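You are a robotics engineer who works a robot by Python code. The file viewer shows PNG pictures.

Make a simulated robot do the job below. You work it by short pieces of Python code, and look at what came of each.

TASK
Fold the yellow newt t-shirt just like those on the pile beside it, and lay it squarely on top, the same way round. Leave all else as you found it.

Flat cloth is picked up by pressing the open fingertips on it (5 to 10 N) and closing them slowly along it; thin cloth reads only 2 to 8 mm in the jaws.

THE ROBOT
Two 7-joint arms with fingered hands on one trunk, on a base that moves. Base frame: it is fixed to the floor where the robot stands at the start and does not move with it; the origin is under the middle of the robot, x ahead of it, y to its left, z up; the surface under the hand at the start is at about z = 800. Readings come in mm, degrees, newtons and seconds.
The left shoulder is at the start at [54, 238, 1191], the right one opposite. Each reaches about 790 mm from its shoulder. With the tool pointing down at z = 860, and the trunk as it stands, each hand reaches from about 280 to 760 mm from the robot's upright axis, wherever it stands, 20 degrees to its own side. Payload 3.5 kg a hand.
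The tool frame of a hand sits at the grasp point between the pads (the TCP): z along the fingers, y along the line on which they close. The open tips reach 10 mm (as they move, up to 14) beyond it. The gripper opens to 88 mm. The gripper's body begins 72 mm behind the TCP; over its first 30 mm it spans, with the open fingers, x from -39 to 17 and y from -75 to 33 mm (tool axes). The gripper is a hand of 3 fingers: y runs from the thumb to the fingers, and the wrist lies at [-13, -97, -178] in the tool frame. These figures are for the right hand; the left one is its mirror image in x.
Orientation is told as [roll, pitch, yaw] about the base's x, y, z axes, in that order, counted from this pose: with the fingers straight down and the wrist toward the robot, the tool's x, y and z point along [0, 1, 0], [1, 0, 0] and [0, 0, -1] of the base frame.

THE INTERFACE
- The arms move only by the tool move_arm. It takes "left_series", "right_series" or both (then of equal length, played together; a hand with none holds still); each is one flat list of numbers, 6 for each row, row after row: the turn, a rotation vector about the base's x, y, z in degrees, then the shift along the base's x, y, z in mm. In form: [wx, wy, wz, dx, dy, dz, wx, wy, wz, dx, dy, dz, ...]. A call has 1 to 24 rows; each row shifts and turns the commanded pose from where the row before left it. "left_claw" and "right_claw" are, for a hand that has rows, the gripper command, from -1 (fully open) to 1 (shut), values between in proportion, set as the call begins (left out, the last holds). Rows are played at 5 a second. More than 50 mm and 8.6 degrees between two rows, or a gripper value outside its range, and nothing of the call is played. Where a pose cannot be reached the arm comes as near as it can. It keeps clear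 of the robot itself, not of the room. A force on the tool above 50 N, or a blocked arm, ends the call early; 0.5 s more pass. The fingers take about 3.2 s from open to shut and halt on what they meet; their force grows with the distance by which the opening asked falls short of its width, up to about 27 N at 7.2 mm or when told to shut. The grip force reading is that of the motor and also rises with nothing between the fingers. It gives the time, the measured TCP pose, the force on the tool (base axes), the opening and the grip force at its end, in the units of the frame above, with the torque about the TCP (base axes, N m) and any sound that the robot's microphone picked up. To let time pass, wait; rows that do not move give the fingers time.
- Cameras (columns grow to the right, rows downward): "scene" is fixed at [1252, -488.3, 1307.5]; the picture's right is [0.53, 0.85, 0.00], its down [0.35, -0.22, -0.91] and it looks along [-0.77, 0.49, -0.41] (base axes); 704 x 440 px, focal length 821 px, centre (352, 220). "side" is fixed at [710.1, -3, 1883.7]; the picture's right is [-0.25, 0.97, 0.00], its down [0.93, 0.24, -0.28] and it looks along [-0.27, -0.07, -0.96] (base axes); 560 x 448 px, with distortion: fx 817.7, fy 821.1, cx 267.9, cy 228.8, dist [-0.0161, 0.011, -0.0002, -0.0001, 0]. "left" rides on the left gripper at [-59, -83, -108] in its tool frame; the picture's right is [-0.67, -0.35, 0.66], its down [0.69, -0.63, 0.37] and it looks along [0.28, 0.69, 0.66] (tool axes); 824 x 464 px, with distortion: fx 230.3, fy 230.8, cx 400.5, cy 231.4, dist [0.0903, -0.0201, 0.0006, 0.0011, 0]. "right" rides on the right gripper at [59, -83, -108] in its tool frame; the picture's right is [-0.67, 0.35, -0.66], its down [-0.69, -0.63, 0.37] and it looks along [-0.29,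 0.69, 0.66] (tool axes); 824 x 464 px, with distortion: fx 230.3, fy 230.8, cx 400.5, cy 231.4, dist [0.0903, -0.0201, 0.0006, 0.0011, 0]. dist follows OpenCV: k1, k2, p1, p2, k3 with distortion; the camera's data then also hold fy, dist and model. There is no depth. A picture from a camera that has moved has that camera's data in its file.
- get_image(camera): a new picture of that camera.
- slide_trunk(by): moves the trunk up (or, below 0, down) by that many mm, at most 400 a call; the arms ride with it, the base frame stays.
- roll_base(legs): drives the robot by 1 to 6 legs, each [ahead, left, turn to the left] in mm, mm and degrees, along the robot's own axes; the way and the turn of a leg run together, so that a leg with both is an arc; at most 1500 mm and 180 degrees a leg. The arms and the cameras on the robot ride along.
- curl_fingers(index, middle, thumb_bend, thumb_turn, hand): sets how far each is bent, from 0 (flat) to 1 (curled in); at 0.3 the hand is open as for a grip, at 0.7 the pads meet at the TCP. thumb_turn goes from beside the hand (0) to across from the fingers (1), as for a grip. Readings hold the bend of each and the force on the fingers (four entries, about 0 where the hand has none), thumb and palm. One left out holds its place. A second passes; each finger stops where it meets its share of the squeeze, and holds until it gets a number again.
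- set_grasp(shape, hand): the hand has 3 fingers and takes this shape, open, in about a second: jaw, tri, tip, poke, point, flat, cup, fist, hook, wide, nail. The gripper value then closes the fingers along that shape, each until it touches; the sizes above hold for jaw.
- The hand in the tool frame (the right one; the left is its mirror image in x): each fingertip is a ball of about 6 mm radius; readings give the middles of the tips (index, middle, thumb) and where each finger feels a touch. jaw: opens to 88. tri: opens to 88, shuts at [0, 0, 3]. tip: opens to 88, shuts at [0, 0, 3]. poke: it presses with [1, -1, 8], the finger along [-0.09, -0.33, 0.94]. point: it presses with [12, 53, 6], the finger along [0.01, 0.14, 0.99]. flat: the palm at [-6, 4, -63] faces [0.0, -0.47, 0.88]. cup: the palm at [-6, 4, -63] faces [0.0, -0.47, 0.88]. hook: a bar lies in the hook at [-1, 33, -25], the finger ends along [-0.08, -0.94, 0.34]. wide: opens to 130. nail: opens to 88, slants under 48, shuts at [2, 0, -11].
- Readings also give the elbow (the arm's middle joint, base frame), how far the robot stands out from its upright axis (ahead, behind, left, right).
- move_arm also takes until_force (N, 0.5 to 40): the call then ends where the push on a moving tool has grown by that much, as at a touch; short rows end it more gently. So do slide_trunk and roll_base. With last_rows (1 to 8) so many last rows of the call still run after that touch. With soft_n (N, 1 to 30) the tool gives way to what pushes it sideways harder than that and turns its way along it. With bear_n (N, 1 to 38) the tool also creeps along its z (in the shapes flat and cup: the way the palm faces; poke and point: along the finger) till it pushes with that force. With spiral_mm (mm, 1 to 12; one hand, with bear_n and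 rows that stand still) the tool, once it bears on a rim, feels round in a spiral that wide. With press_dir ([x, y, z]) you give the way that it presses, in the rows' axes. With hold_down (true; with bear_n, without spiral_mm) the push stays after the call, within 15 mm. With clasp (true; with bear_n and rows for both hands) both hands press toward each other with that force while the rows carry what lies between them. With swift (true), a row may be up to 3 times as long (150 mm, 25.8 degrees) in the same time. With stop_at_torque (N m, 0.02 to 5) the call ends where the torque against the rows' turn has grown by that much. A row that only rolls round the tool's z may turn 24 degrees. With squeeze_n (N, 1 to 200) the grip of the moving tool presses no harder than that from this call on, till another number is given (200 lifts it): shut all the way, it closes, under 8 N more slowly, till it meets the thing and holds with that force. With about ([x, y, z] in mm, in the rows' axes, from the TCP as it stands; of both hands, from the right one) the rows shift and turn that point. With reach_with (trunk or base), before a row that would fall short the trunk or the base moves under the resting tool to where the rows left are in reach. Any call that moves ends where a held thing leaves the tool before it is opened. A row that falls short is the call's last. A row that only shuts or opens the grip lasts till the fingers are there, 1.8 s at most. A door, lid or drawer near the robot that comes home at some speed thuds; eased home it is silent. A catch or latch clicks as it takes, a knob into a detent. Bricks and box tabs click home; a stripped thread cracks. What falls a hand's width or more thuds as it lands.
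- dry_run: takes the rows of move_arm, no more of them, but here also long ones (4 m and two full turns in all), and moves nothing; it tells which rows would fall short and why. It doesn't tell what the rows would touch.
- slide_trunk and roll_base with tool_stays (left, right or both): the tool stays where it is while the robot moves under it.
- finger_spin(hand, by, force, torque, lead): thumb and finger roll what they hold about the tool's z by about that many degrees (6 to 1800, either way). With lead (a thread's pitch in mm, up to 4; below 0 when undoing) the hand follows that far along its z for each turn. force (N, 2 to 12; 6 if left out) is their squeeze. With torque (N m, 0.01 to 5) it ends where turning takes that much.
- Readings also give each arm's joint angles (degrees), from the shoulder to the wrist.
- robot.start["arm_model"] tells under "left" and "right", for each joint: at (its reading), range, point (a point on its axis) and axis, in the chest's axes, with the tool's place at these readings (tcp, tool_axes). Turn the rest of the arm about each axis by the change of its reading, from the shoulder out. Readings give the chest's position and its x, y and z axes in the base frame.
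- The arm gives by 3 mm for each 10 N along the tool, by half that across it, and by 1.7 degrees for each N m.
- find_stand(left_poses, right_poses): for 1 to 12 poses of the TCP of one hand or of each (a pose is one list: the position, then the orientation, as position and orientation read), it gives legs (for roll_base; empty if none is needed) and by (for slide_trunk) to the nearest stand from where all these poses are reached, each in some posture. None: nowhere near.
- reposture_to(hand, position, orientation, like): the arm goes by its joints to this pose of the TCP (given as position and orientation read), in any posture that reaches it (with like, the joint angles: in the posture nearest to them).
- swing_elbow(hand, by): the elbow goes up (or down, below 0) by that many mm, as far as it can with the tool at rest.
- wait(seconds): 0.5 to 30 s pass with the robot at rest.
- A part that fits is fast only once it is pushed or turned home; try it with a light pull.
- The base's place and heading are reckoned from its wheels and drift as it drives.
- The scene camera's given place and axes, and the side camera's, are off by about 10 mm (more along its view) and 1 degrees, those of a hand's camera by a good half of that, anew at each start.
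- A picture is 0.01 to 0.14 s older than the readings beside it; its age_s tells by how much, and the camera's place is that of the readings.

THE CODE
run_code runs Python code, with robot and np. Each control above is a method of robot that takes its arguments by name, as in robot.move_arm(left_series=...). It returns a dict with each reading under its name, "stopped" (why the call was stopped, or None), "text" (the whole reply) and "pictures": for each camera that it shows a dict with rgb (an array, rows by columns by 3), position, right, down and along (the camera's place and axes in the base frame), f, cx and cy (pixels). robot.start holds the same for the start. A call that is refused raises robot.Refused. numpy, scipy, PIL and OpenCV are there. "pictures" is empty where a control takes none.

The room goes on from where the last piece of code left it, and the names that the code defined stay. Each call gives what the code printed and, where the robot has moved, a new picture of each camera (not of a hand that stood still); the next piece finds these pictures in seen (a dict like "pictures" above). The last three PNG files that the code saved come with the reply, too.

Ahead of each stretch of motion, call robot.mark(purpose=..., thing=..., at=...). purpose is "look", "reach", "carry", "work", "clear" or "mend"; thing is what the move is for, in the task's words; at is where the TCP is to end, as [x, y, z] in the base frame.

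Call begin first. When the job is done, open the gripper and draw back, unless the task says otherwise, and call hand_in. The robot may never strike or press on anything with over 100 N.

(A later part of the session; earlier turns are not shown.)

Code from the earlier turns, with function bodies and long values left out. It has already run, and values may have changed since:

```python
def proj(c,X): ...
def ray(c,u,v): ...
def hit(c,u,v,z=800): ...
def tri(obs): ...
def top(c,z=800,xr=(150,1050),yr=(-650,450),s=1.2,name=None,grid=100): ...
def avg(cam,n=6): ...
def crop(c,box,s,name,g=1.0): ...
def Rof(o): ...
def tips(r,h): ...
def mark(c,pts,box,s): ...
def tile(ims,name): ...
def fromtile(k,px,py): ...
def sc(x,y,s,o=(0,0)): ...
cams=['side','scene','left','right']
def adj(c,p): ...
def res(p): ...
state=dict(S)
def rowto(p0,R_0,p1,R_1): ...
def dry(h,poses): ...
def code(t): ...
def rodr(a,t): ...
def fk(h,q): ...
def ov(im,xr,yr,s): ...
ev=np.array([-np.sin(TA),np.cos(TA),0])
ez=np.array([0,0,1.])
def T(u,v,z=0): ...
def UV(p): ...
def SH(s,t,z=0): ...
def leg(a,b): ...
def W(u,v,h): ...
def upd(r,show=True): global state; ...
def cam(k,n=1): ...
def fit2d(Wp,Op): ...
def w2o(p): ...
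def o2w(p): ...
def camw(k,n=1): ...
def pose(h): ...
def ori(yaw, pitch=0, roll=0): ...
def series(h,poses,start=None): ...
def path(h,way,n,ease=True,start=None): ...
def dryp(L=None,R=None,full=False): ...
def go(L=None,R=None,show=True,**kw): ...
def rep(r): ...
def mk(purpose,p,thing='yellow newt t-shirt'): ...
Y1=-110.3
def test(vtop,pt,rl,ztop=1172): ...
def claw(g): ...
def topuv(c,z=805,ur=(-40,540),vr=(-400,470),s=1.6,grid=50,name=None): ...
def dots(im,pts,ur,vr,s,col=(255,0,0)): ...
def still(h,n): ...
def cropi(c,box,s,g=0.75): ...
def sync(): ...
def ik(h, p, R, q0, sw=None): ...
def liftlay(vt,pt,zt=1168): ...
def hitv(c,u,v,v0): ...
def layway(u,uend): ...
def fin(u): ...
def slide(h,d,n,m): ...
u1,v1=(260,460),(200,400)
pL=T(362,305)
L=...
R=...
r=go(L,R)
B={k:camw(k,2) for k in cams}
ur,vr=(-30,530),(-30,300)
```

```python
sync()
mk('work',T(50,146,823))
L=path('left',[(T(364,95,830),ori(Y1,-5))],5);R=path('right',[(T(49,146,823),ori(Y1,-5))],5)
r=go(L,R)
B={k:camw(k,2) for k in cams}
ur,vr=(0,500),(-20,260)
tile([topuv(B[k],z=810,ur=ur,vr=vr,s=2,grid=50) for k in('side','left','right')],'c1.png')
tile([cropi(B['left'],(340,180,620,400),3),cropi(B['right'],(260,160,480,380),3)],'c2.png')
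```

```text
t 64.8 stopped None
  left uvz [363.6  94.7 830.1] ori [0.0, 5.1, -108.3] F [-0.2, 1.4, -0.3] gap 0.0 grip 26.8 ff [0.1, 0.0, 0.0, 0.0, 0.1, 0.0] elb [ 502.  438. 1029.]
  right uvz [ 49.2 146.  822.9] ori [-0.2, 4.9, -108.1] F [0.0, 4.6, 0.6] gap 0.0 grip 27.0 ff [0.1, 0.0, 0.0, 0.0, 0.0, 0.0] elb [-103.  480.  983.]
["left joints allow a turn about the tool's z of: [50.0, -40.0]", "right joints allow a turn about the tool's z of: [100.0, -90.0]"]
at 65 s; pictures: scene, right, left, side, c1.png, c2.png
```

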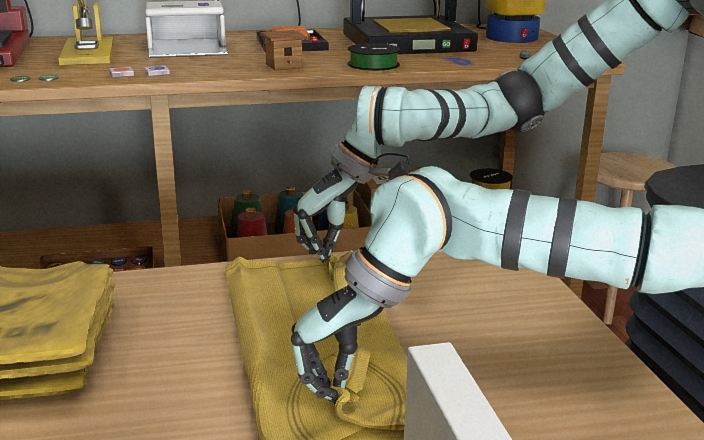

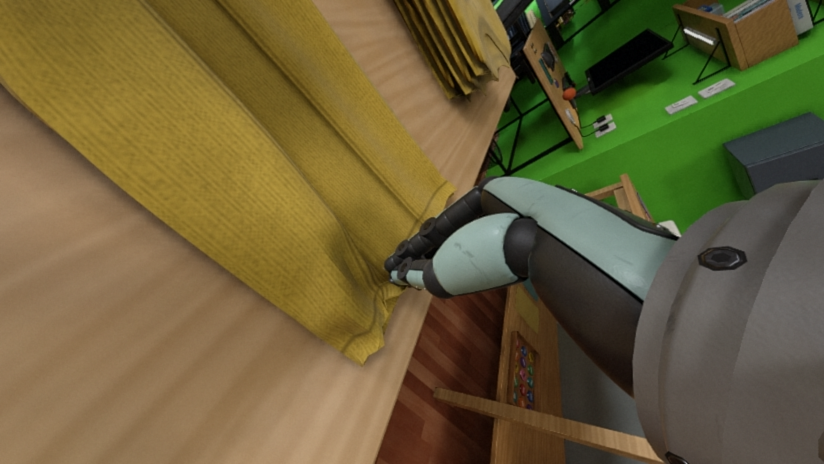

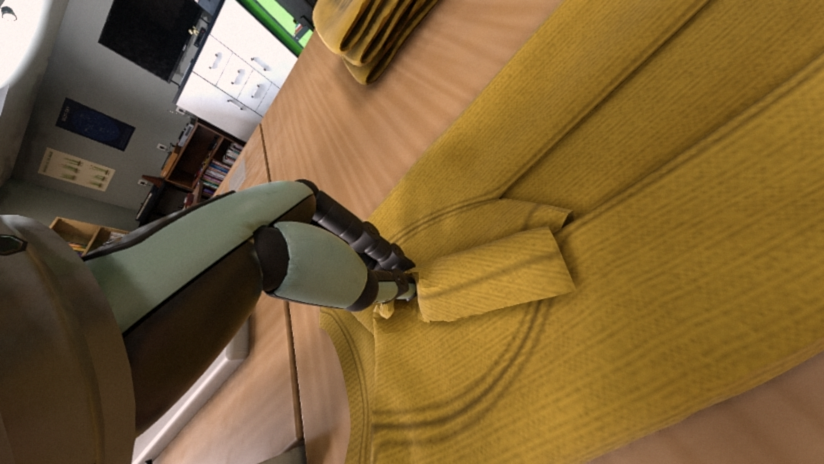

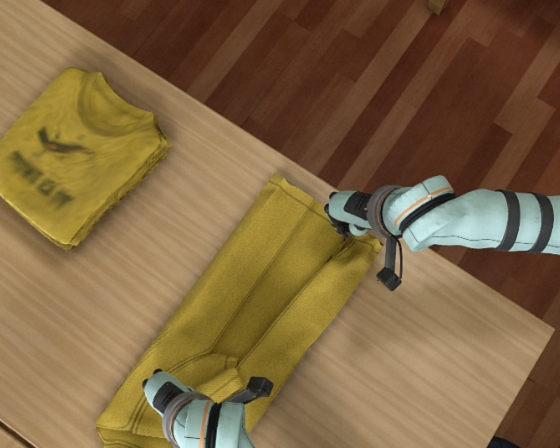

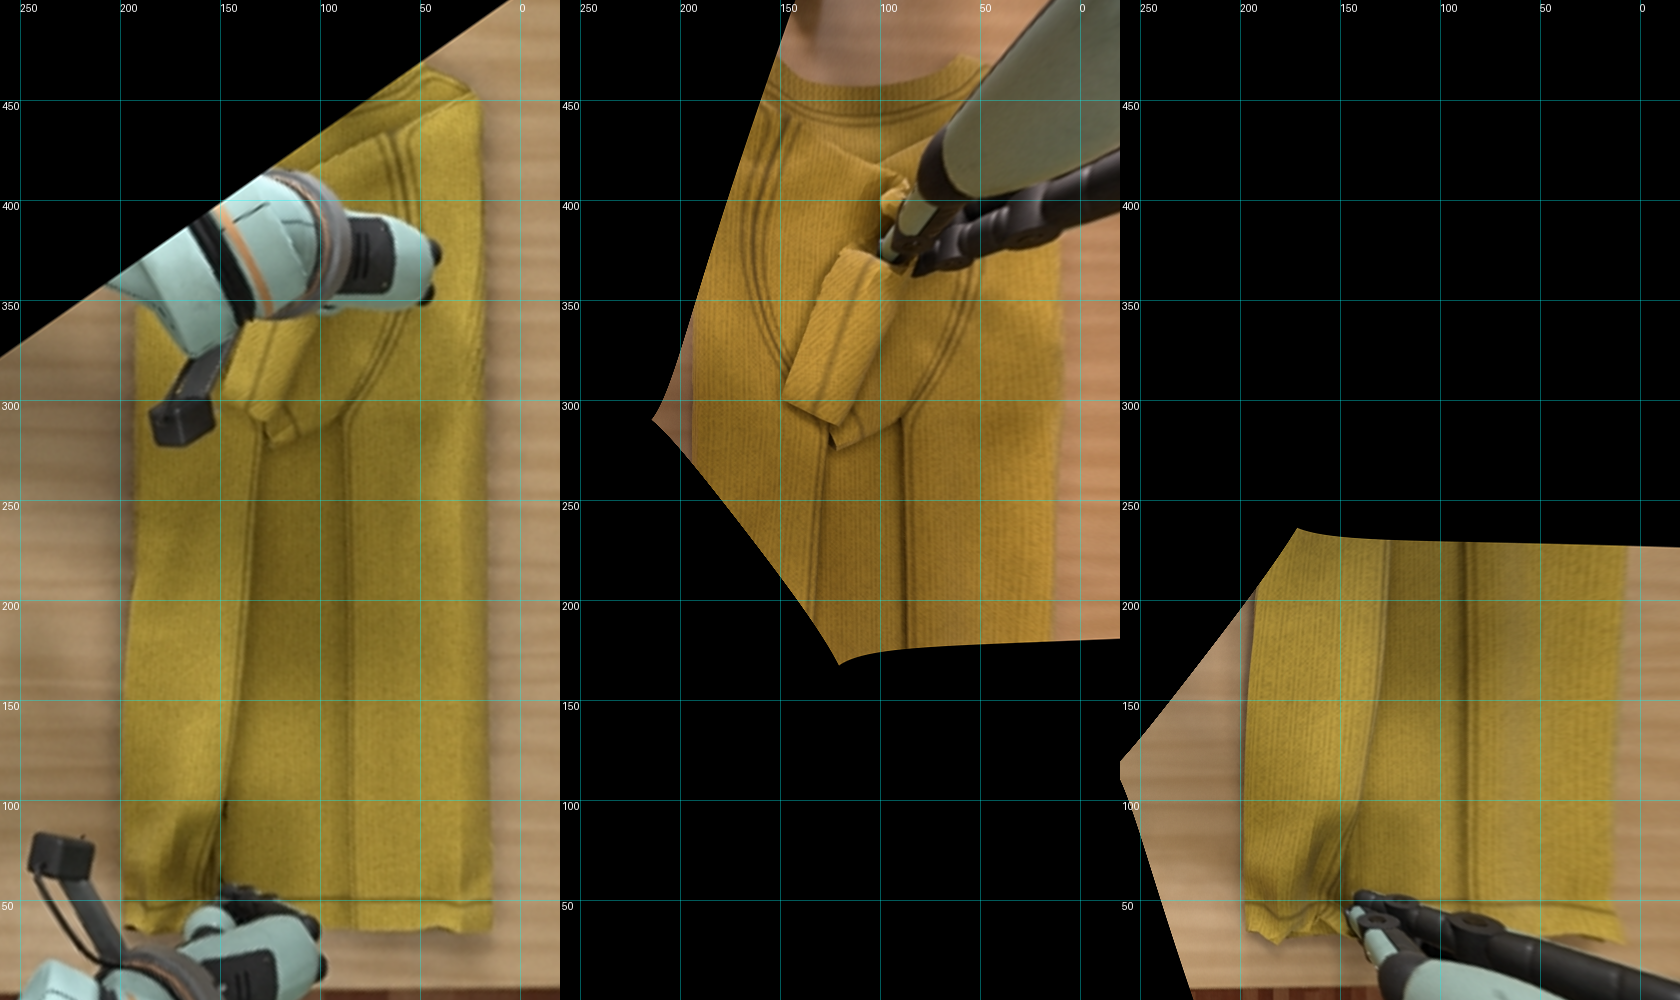

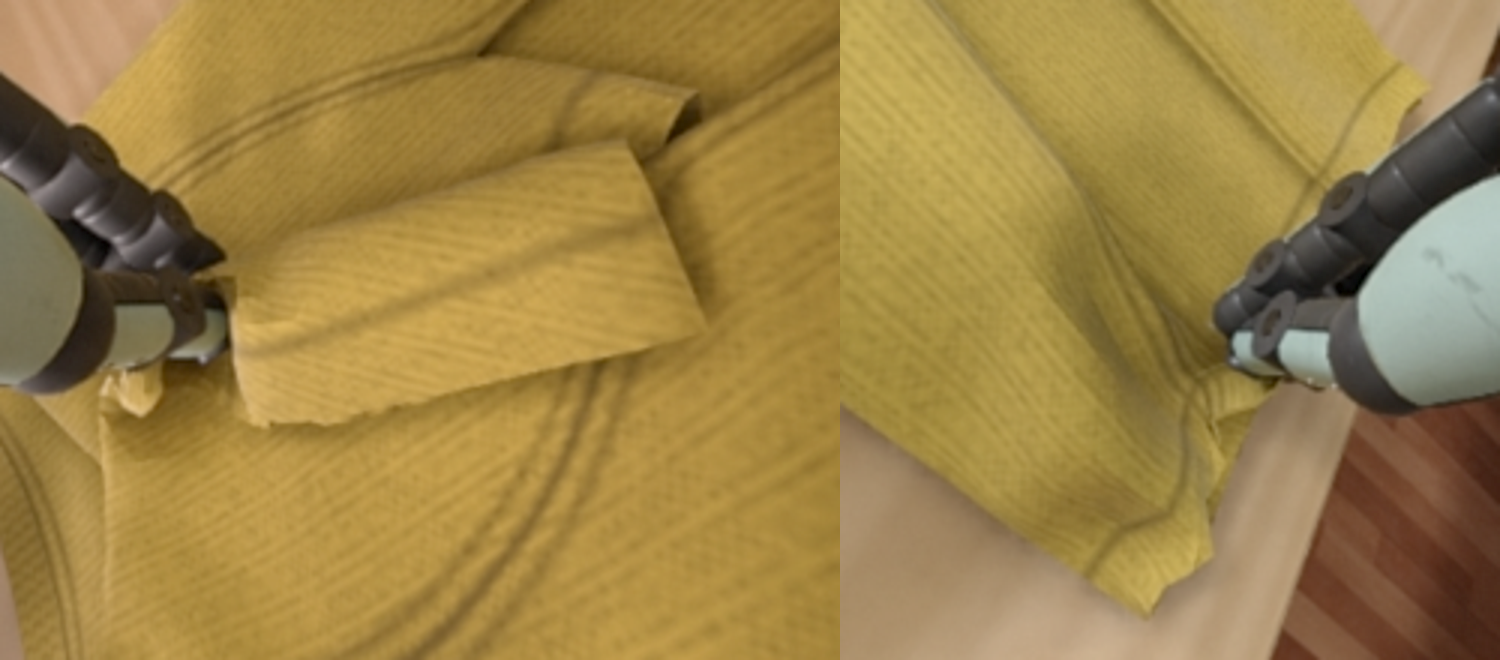

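```python
mk('clear',T(49,112,826))
L=path('left',[(T(362,78,829),ori(Y1,0))],7,ease=False);R=path('right',[(T(49,122,822),ori(Y1,0))],7,ease=False)
r=go(L,R,left_claw=claw(36),right_claw=claw(36))
B={k:camw(k,2) for k in cams}
ur,vr=(0,500),(-20,260)
tile([topuv(B[k],z=810,ur=ur,vr=vr,s=2,grid=50) for k in('side','left','right')],'c1.png')
tile([cropi(B['left'],(340,180,620,400),3),cropi(B['right'],(260,160,480,380),3)],'c2.png')
```

```text
t 66.8 stopped None
  left uvz [361.7  77.6 829.6] ori [-0.1, -0.2, -108.3] F [-0.9, 1.6, 1.0] gap 37.1 grip 0.0 ff [0.0, 0.0, 0.0, 0.0, 0.1, 0.1] elb [ 500.  437. 1030.]
  right uvz [ 48.7 122.  822.2] ori [-0.2, 0.2, -108.1] F [-0.7, 3.1, 0.1] gap 35.9 grip 0.0 ff [0.1, 0.1, 0.1, 0.0, 0.1, 0.1] elb [-99. 475. 985.]
["left joints allow a turn about the tool's z of: [50.0, -40.0]", "right joints allow a turn about the tool's z of: [90.0, -90.0]"]
at 67 s; pictures: scene, right, left, side, c1.png, c2.png
```

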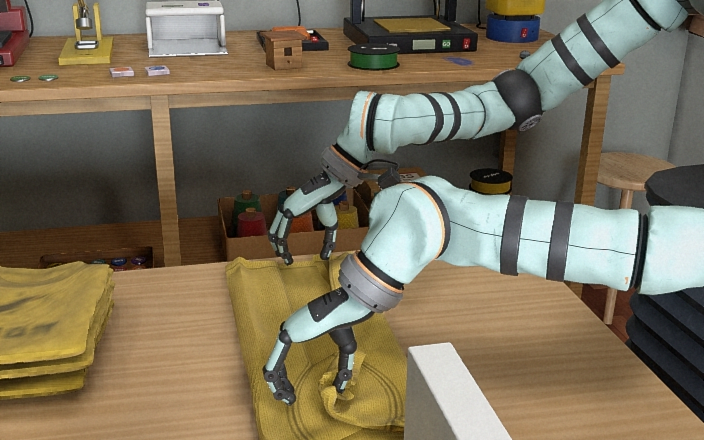

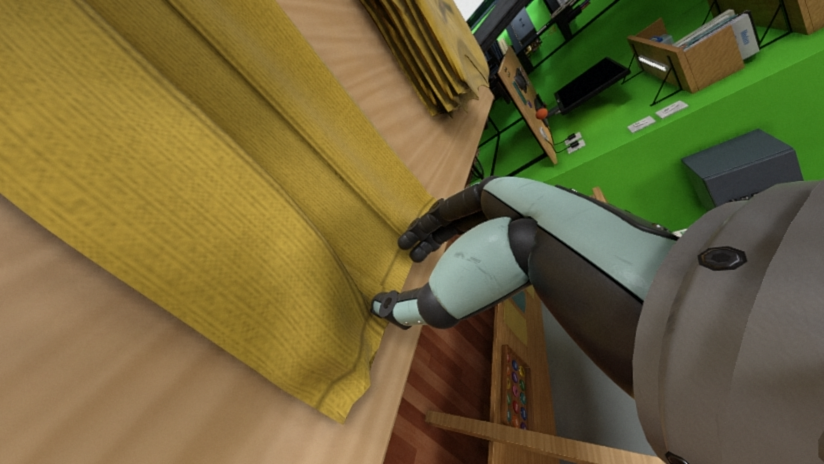

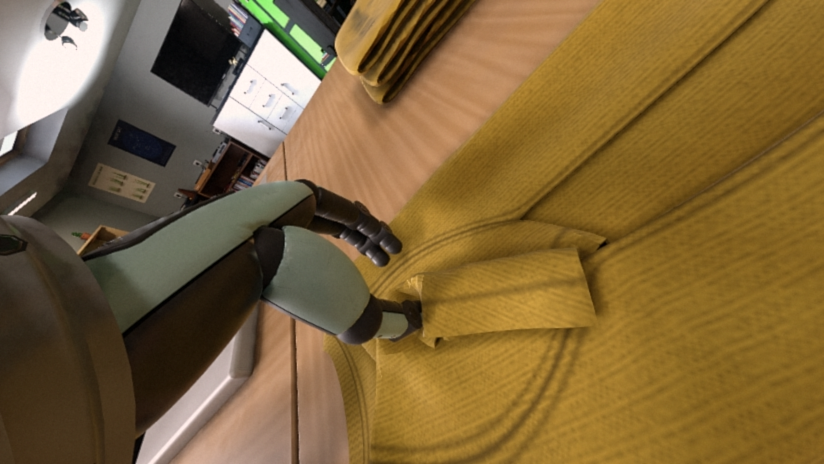

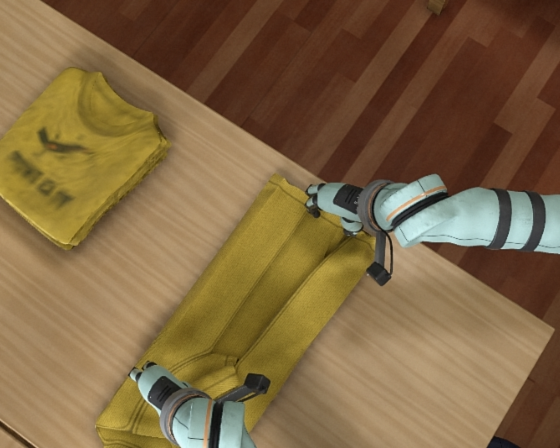

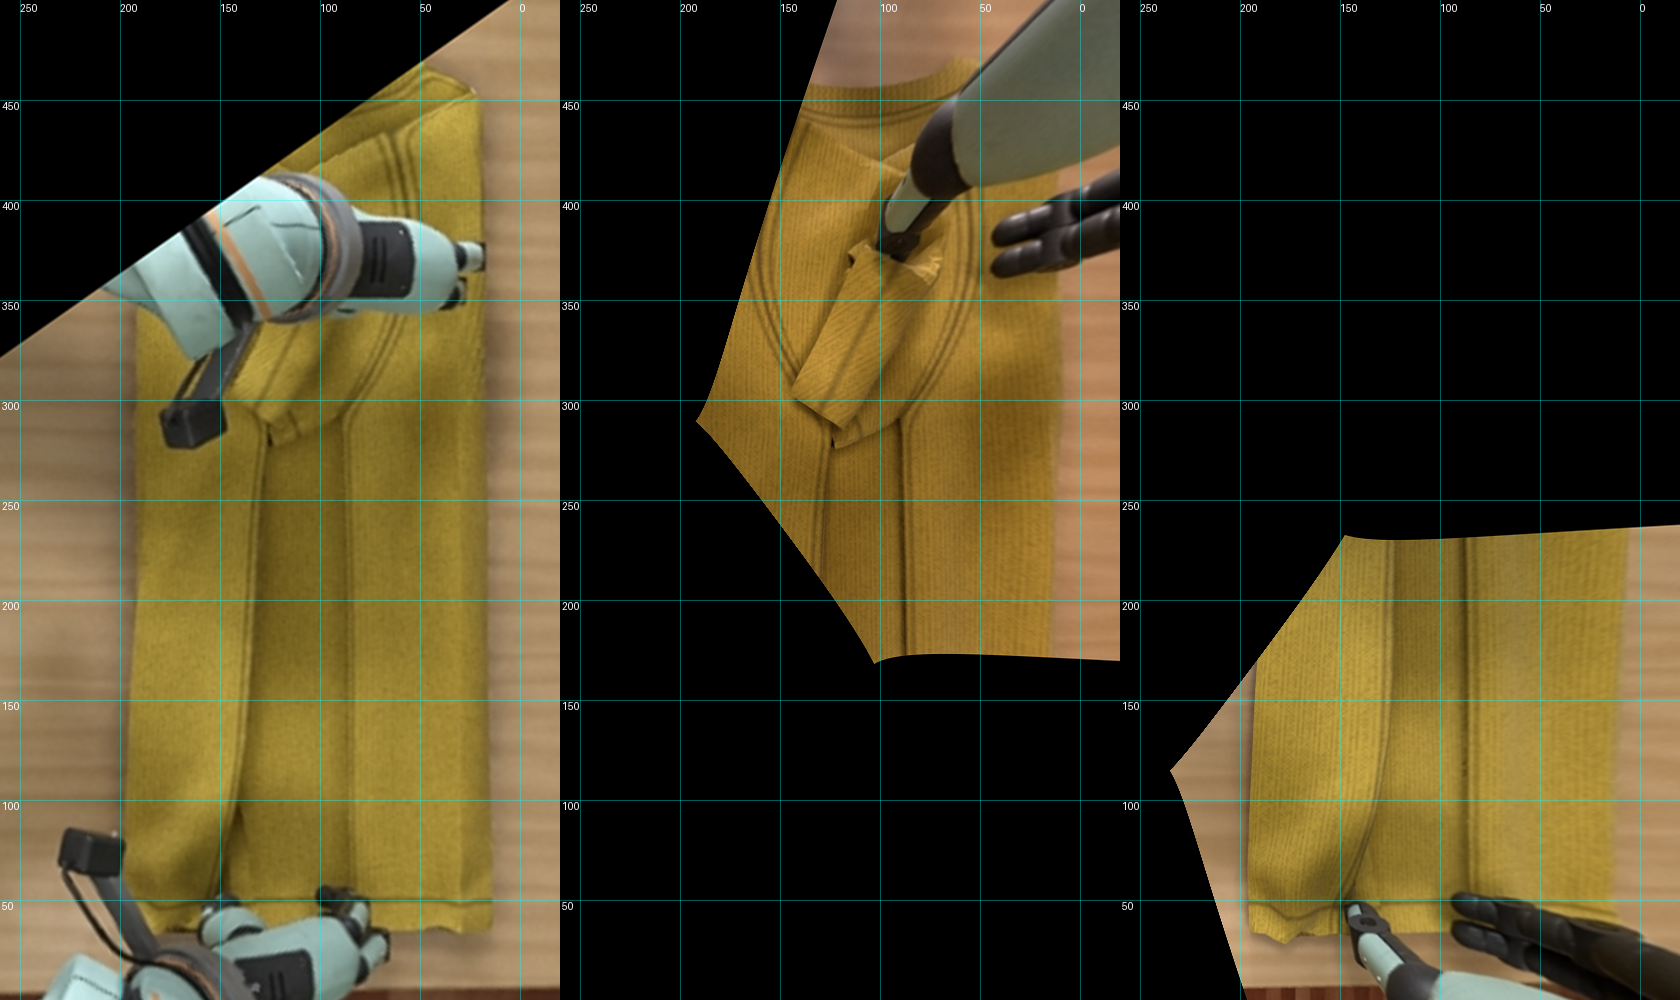

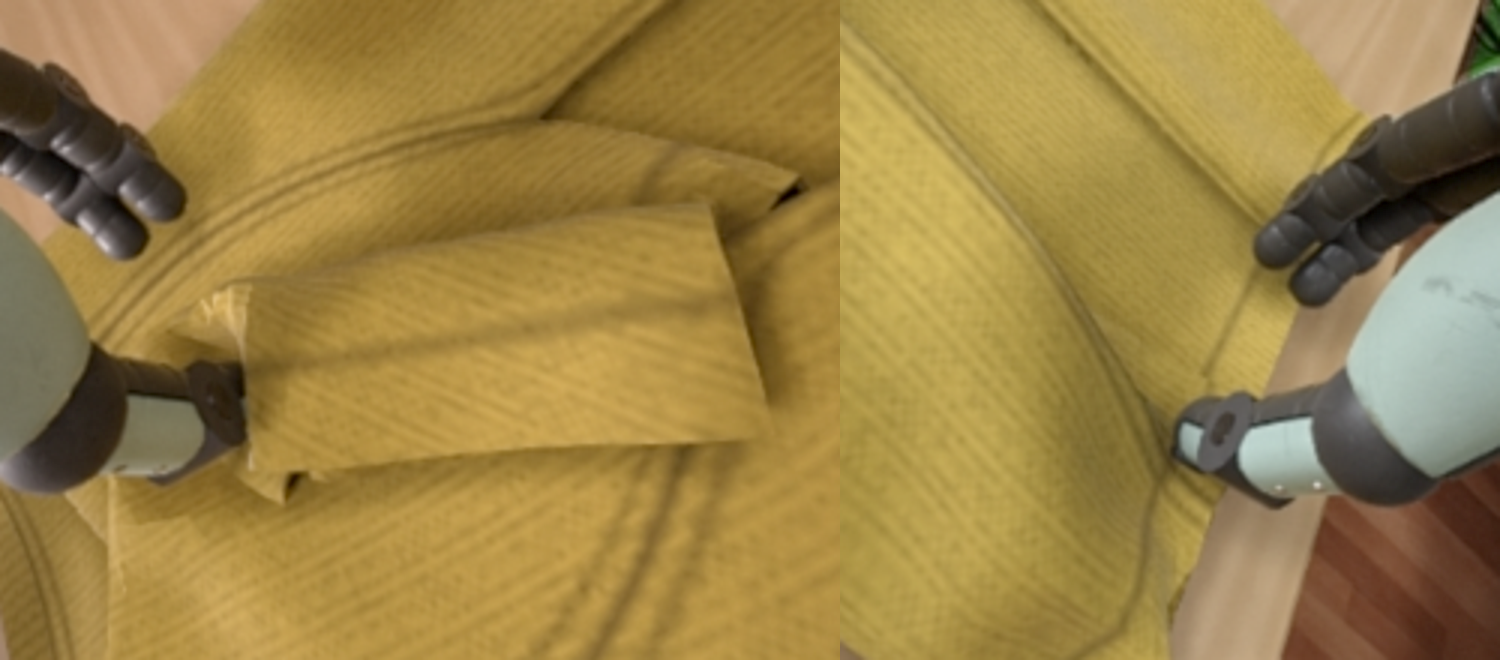

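```python
mk('work',T(348,26,831))
L=path('left',[(T(356,52,828),ori(Y1,4)),(T(348,26,831),ori(Y1,9))],9,ease=False)
R=path('right',[(T(49,110,826),ori(Y1,0)),(T(45,105,880),ori(Y1,0))],9)
print(dryp(L,R))
r=go(L,R)
B={k:camw(k,2) for k in cams}
ur,vr=(0,500),(-20,260)
tile([topuv(B[k],z=810,ur=ur,vr=vr,s=2,grid=50) for k in('side','left','right')],'c1.png')
tile([cropi(B['left'],(340,180,680,420),2.7),cropi(B['right'],(220,160,480,400),2.7)],'c2.png')
```

```text
every row is in reach
t 69.3 stopped None
  left uvz [348.2  24.  831.1] ori [0.0, -9.1, -108.4] F [0.1, -0.2, 0.8] gap 37.1 grip 0.1 ff [0.0, 0.0, 0.1, 0.0, 0.0, 0.0] elb [ 446.  415. 1072.]
  right uvz [ 44.4 104.3 880.1] ori [-0.2, 0.2, -108.1] F [0.0, 2.2, 1.7] gap 35.9 grip 0.0 ff [0.0, 0.0, 0.0, 0.0, 0.0, 0.0] elb [-100.  453. 1007.]
["left joints allow a turn about the tool's z of: [10.0, -10.0]", "right joints allow a turn about the tool's z of: [90.0, -90.0]"]
at 69 s; pictures: scene, right, left, side, c1.png, c2.png
```

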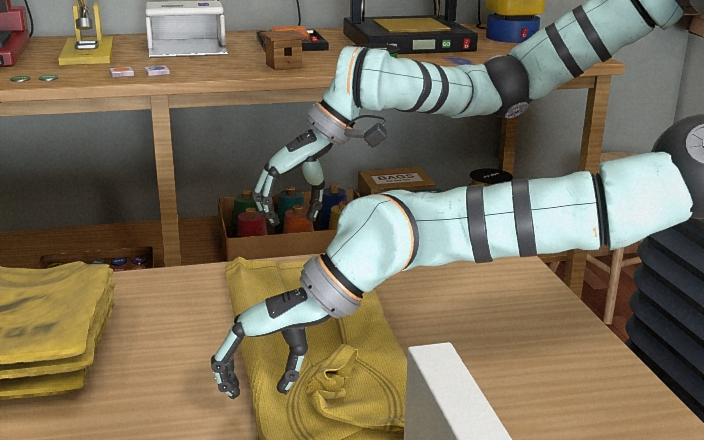

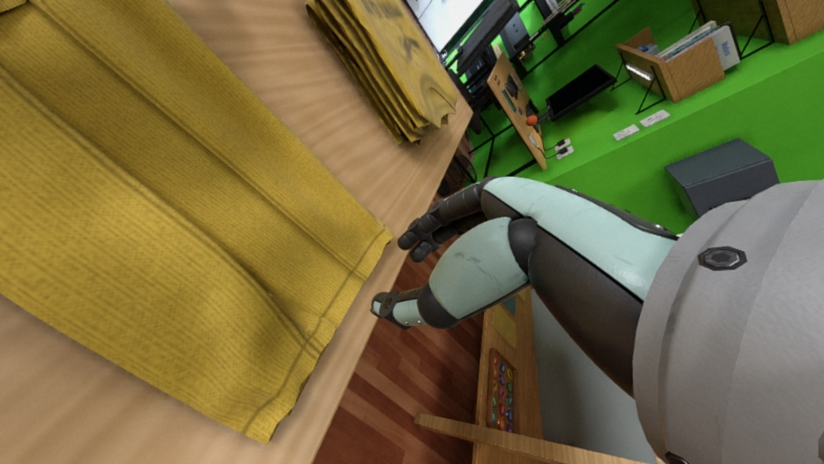

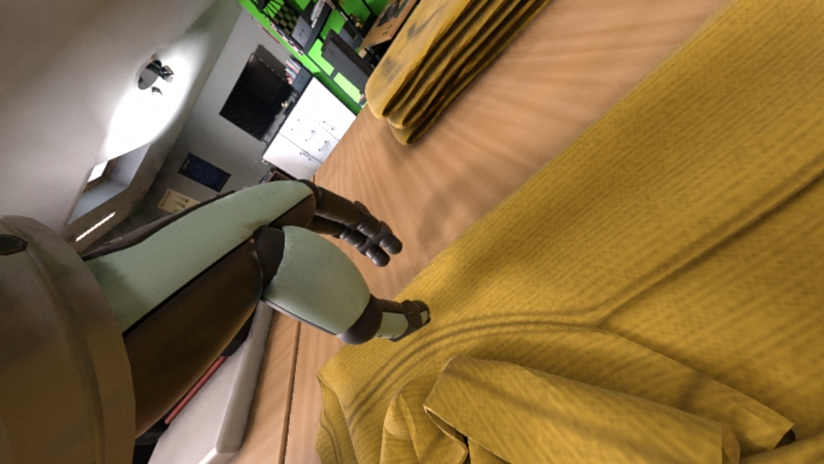

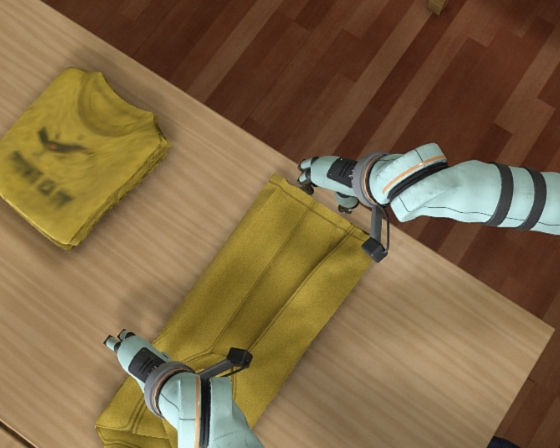

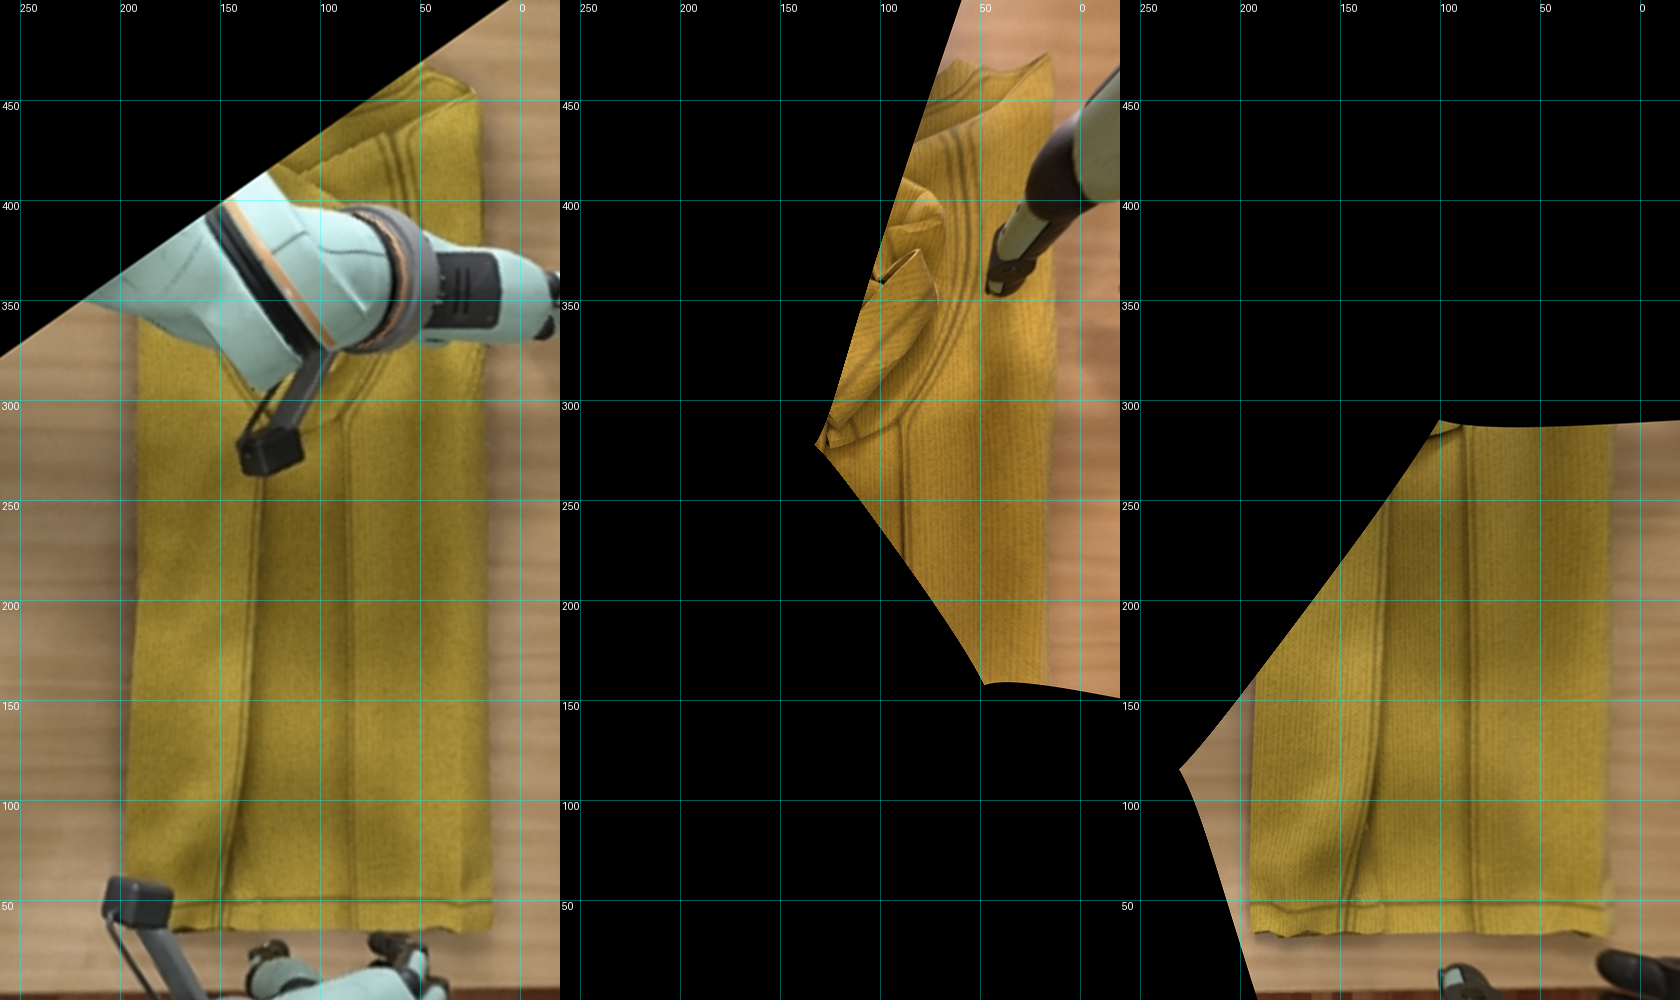

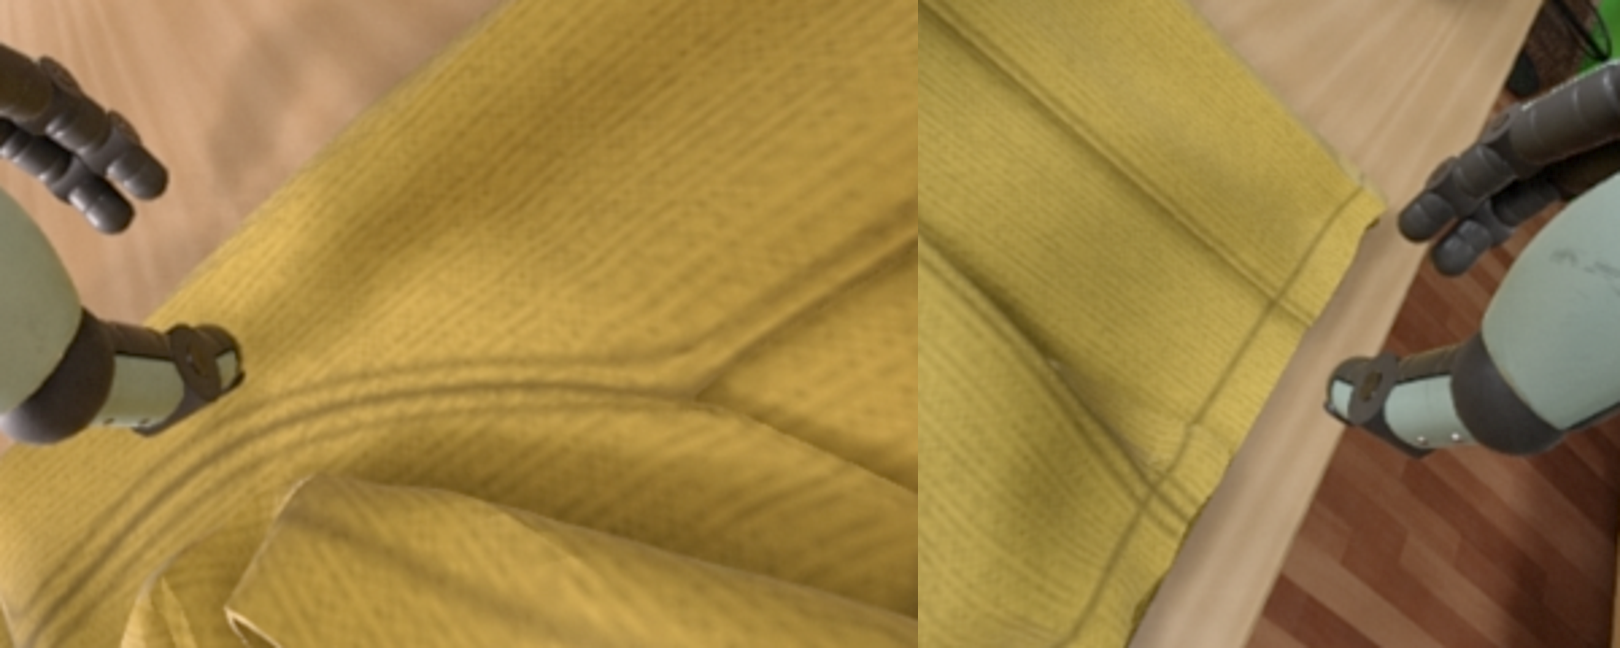

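```python
mk('clear',T(385,150,885))
L=path('left',[(T(356,45,868),ori(Y1,7)),(T(385,150,890),ori(Y1,0))],8)
r=go(L)
B={k:camw(k,4) for k in cams}
ur,vr=(240,500),(-20,240)
tile([topuv(B[k],z=815,ur=ur,vr=vr,s=3,grid=50) for k in('side','left')],'c1.png')
tile([cropi(B['left'],(360,140,560,340),4),cropi(B['scene'],(270,320,420,440),6)],'c2.png')
```

```text
t 71.3 stopped None
  left uvz [385.6 150.  891.2] ori [-0.2, -0.2, -108.3] F [-0.7, 0.0, 1.0] gap 36.7 grip 0.2 ff [0.0, 0.0, 0.1, 0.0, 0.0, 0.0] elb [560. 476. 995.]
  right uvz [ 44.6 104.6 880.1] ori [-0.2, 0.2, -108.1] F [-0.8, 1.9, 0.5] gap 35.9 grip 0.2 ff [0.0, 0.1, 0.0, 0.1, 0.0, 0.1] elb [-100.  453. 1007.]
["left joints allow a turn about the tool's z of: [100.0, -100.0]"]
at 71 s; pictures: scene, left, side, c1.png, c2.png
```

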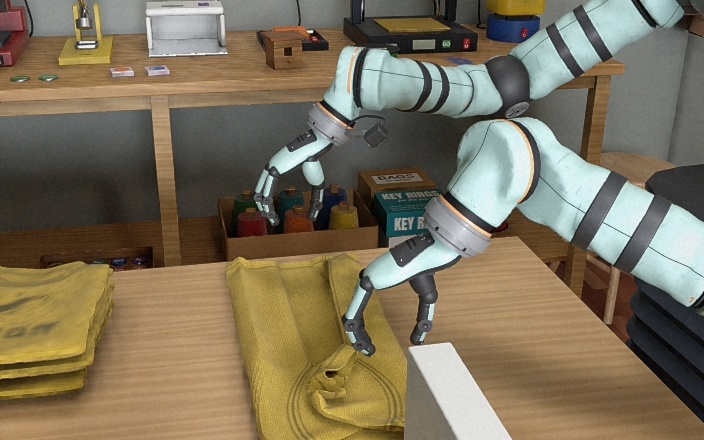

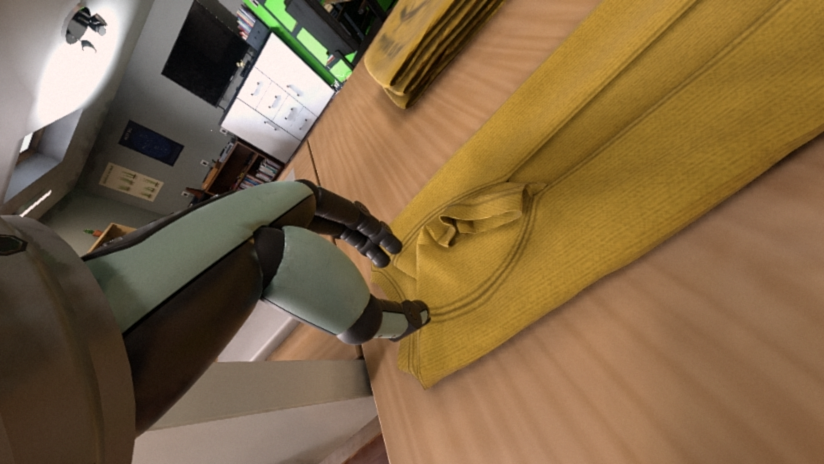

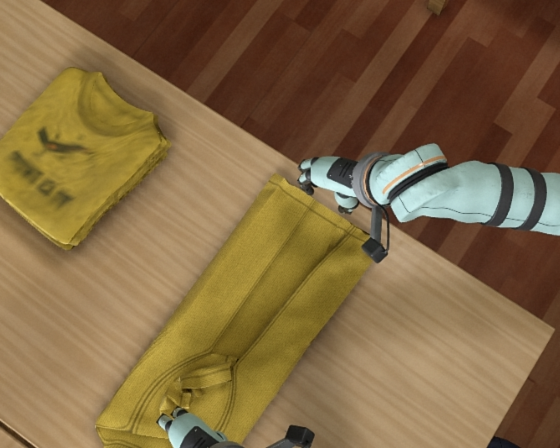

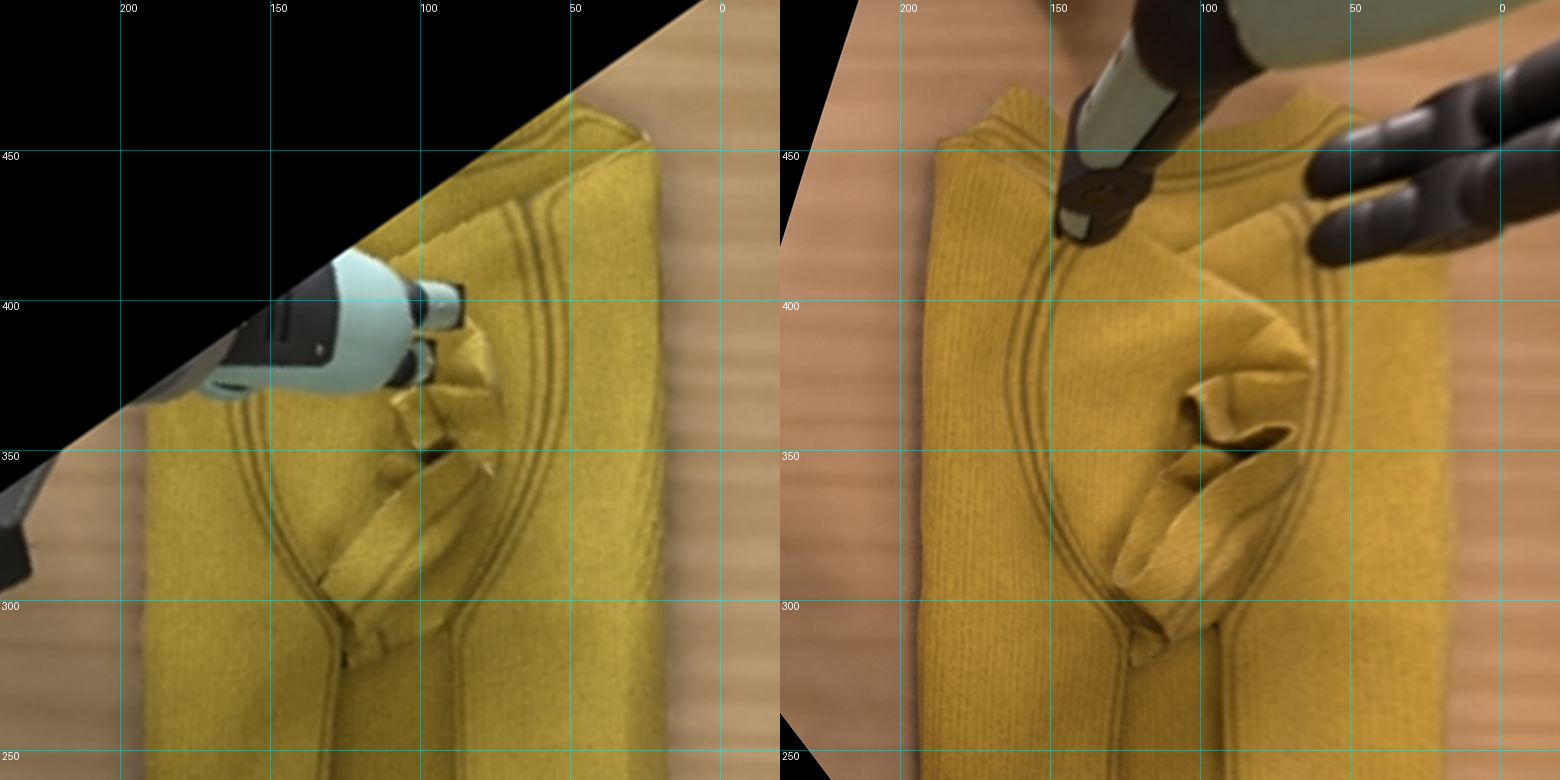

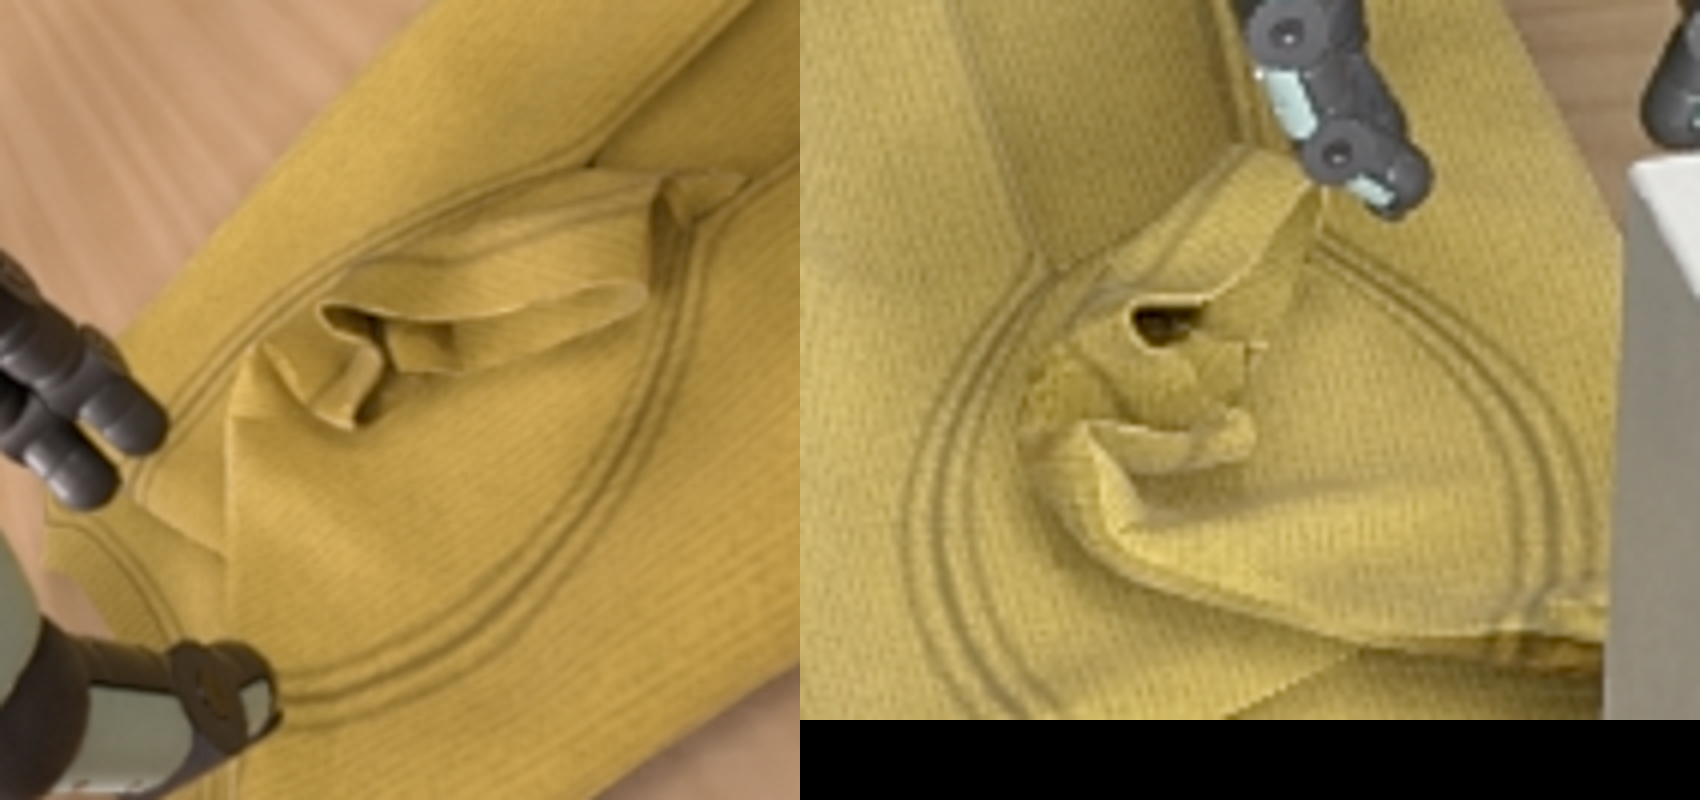

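```python
sync()
Ys=Y1-20
mk('mend',T(323,68,833))
L=path('left',[(T(366,162,845),ori(Ys,-6)),(T(360,156,824),ori(Ys,-6))],6)
L+=path('left',[(T(346,122,823),ori(Ys,-6)),(T(331,86,824),ori(Ys,-6)),(T(324,70,832),ori(Ys,-5))],12,ease=False,start=L[-1])
t=dryp(L,full=True);print(t)
if 'every row' in t:
    r=go(L)
    B={k:camw(k,2) for k in cams}
    tile([topuv(B[k],z=815,ur=ur,vr=vr,s=3,grid=50) for k in('side','left')],'c1.png')
    tile([cropi(B['left'],(360,200,620,464),3),cropi(B['scene'],(250,320,420,440),5)],'c2.png')
```

```text
every row is in reach
left fingertips at the last pose, as now bent (base frame): [[627.0, -157.0, 827.0], [638.0, -166.0, 827.0], [661.0, -122.0, 832.0]]
t 75.4 stopped None
  left uvz [322.8  68.4 830.6] ori [0.4, 4.9, -128.4] F [-0.2, 0.5, 0.4] gap 36.7 grip 0.1 ff [0.0, 0.0, 0.0, 0.0, 0.0, 0.2] elb [ 449.  412. 1078.]
  right uvz [ 44.2 104.4 879.8] ori [-0.2, 0.2, -108.1] F [-0.4, 2.1, 0.3] gap 35.9 grip 0.0 ff [0.0, 0.0, 0.1, 0.0, 0.0, 0.1] elb [-100.  453. 1007.]
["left joints allow a turn about the tool's z of: [0.0, -30.0]"]
at 75 s; pictures: scene, left, side, c1.png, c2.png
```

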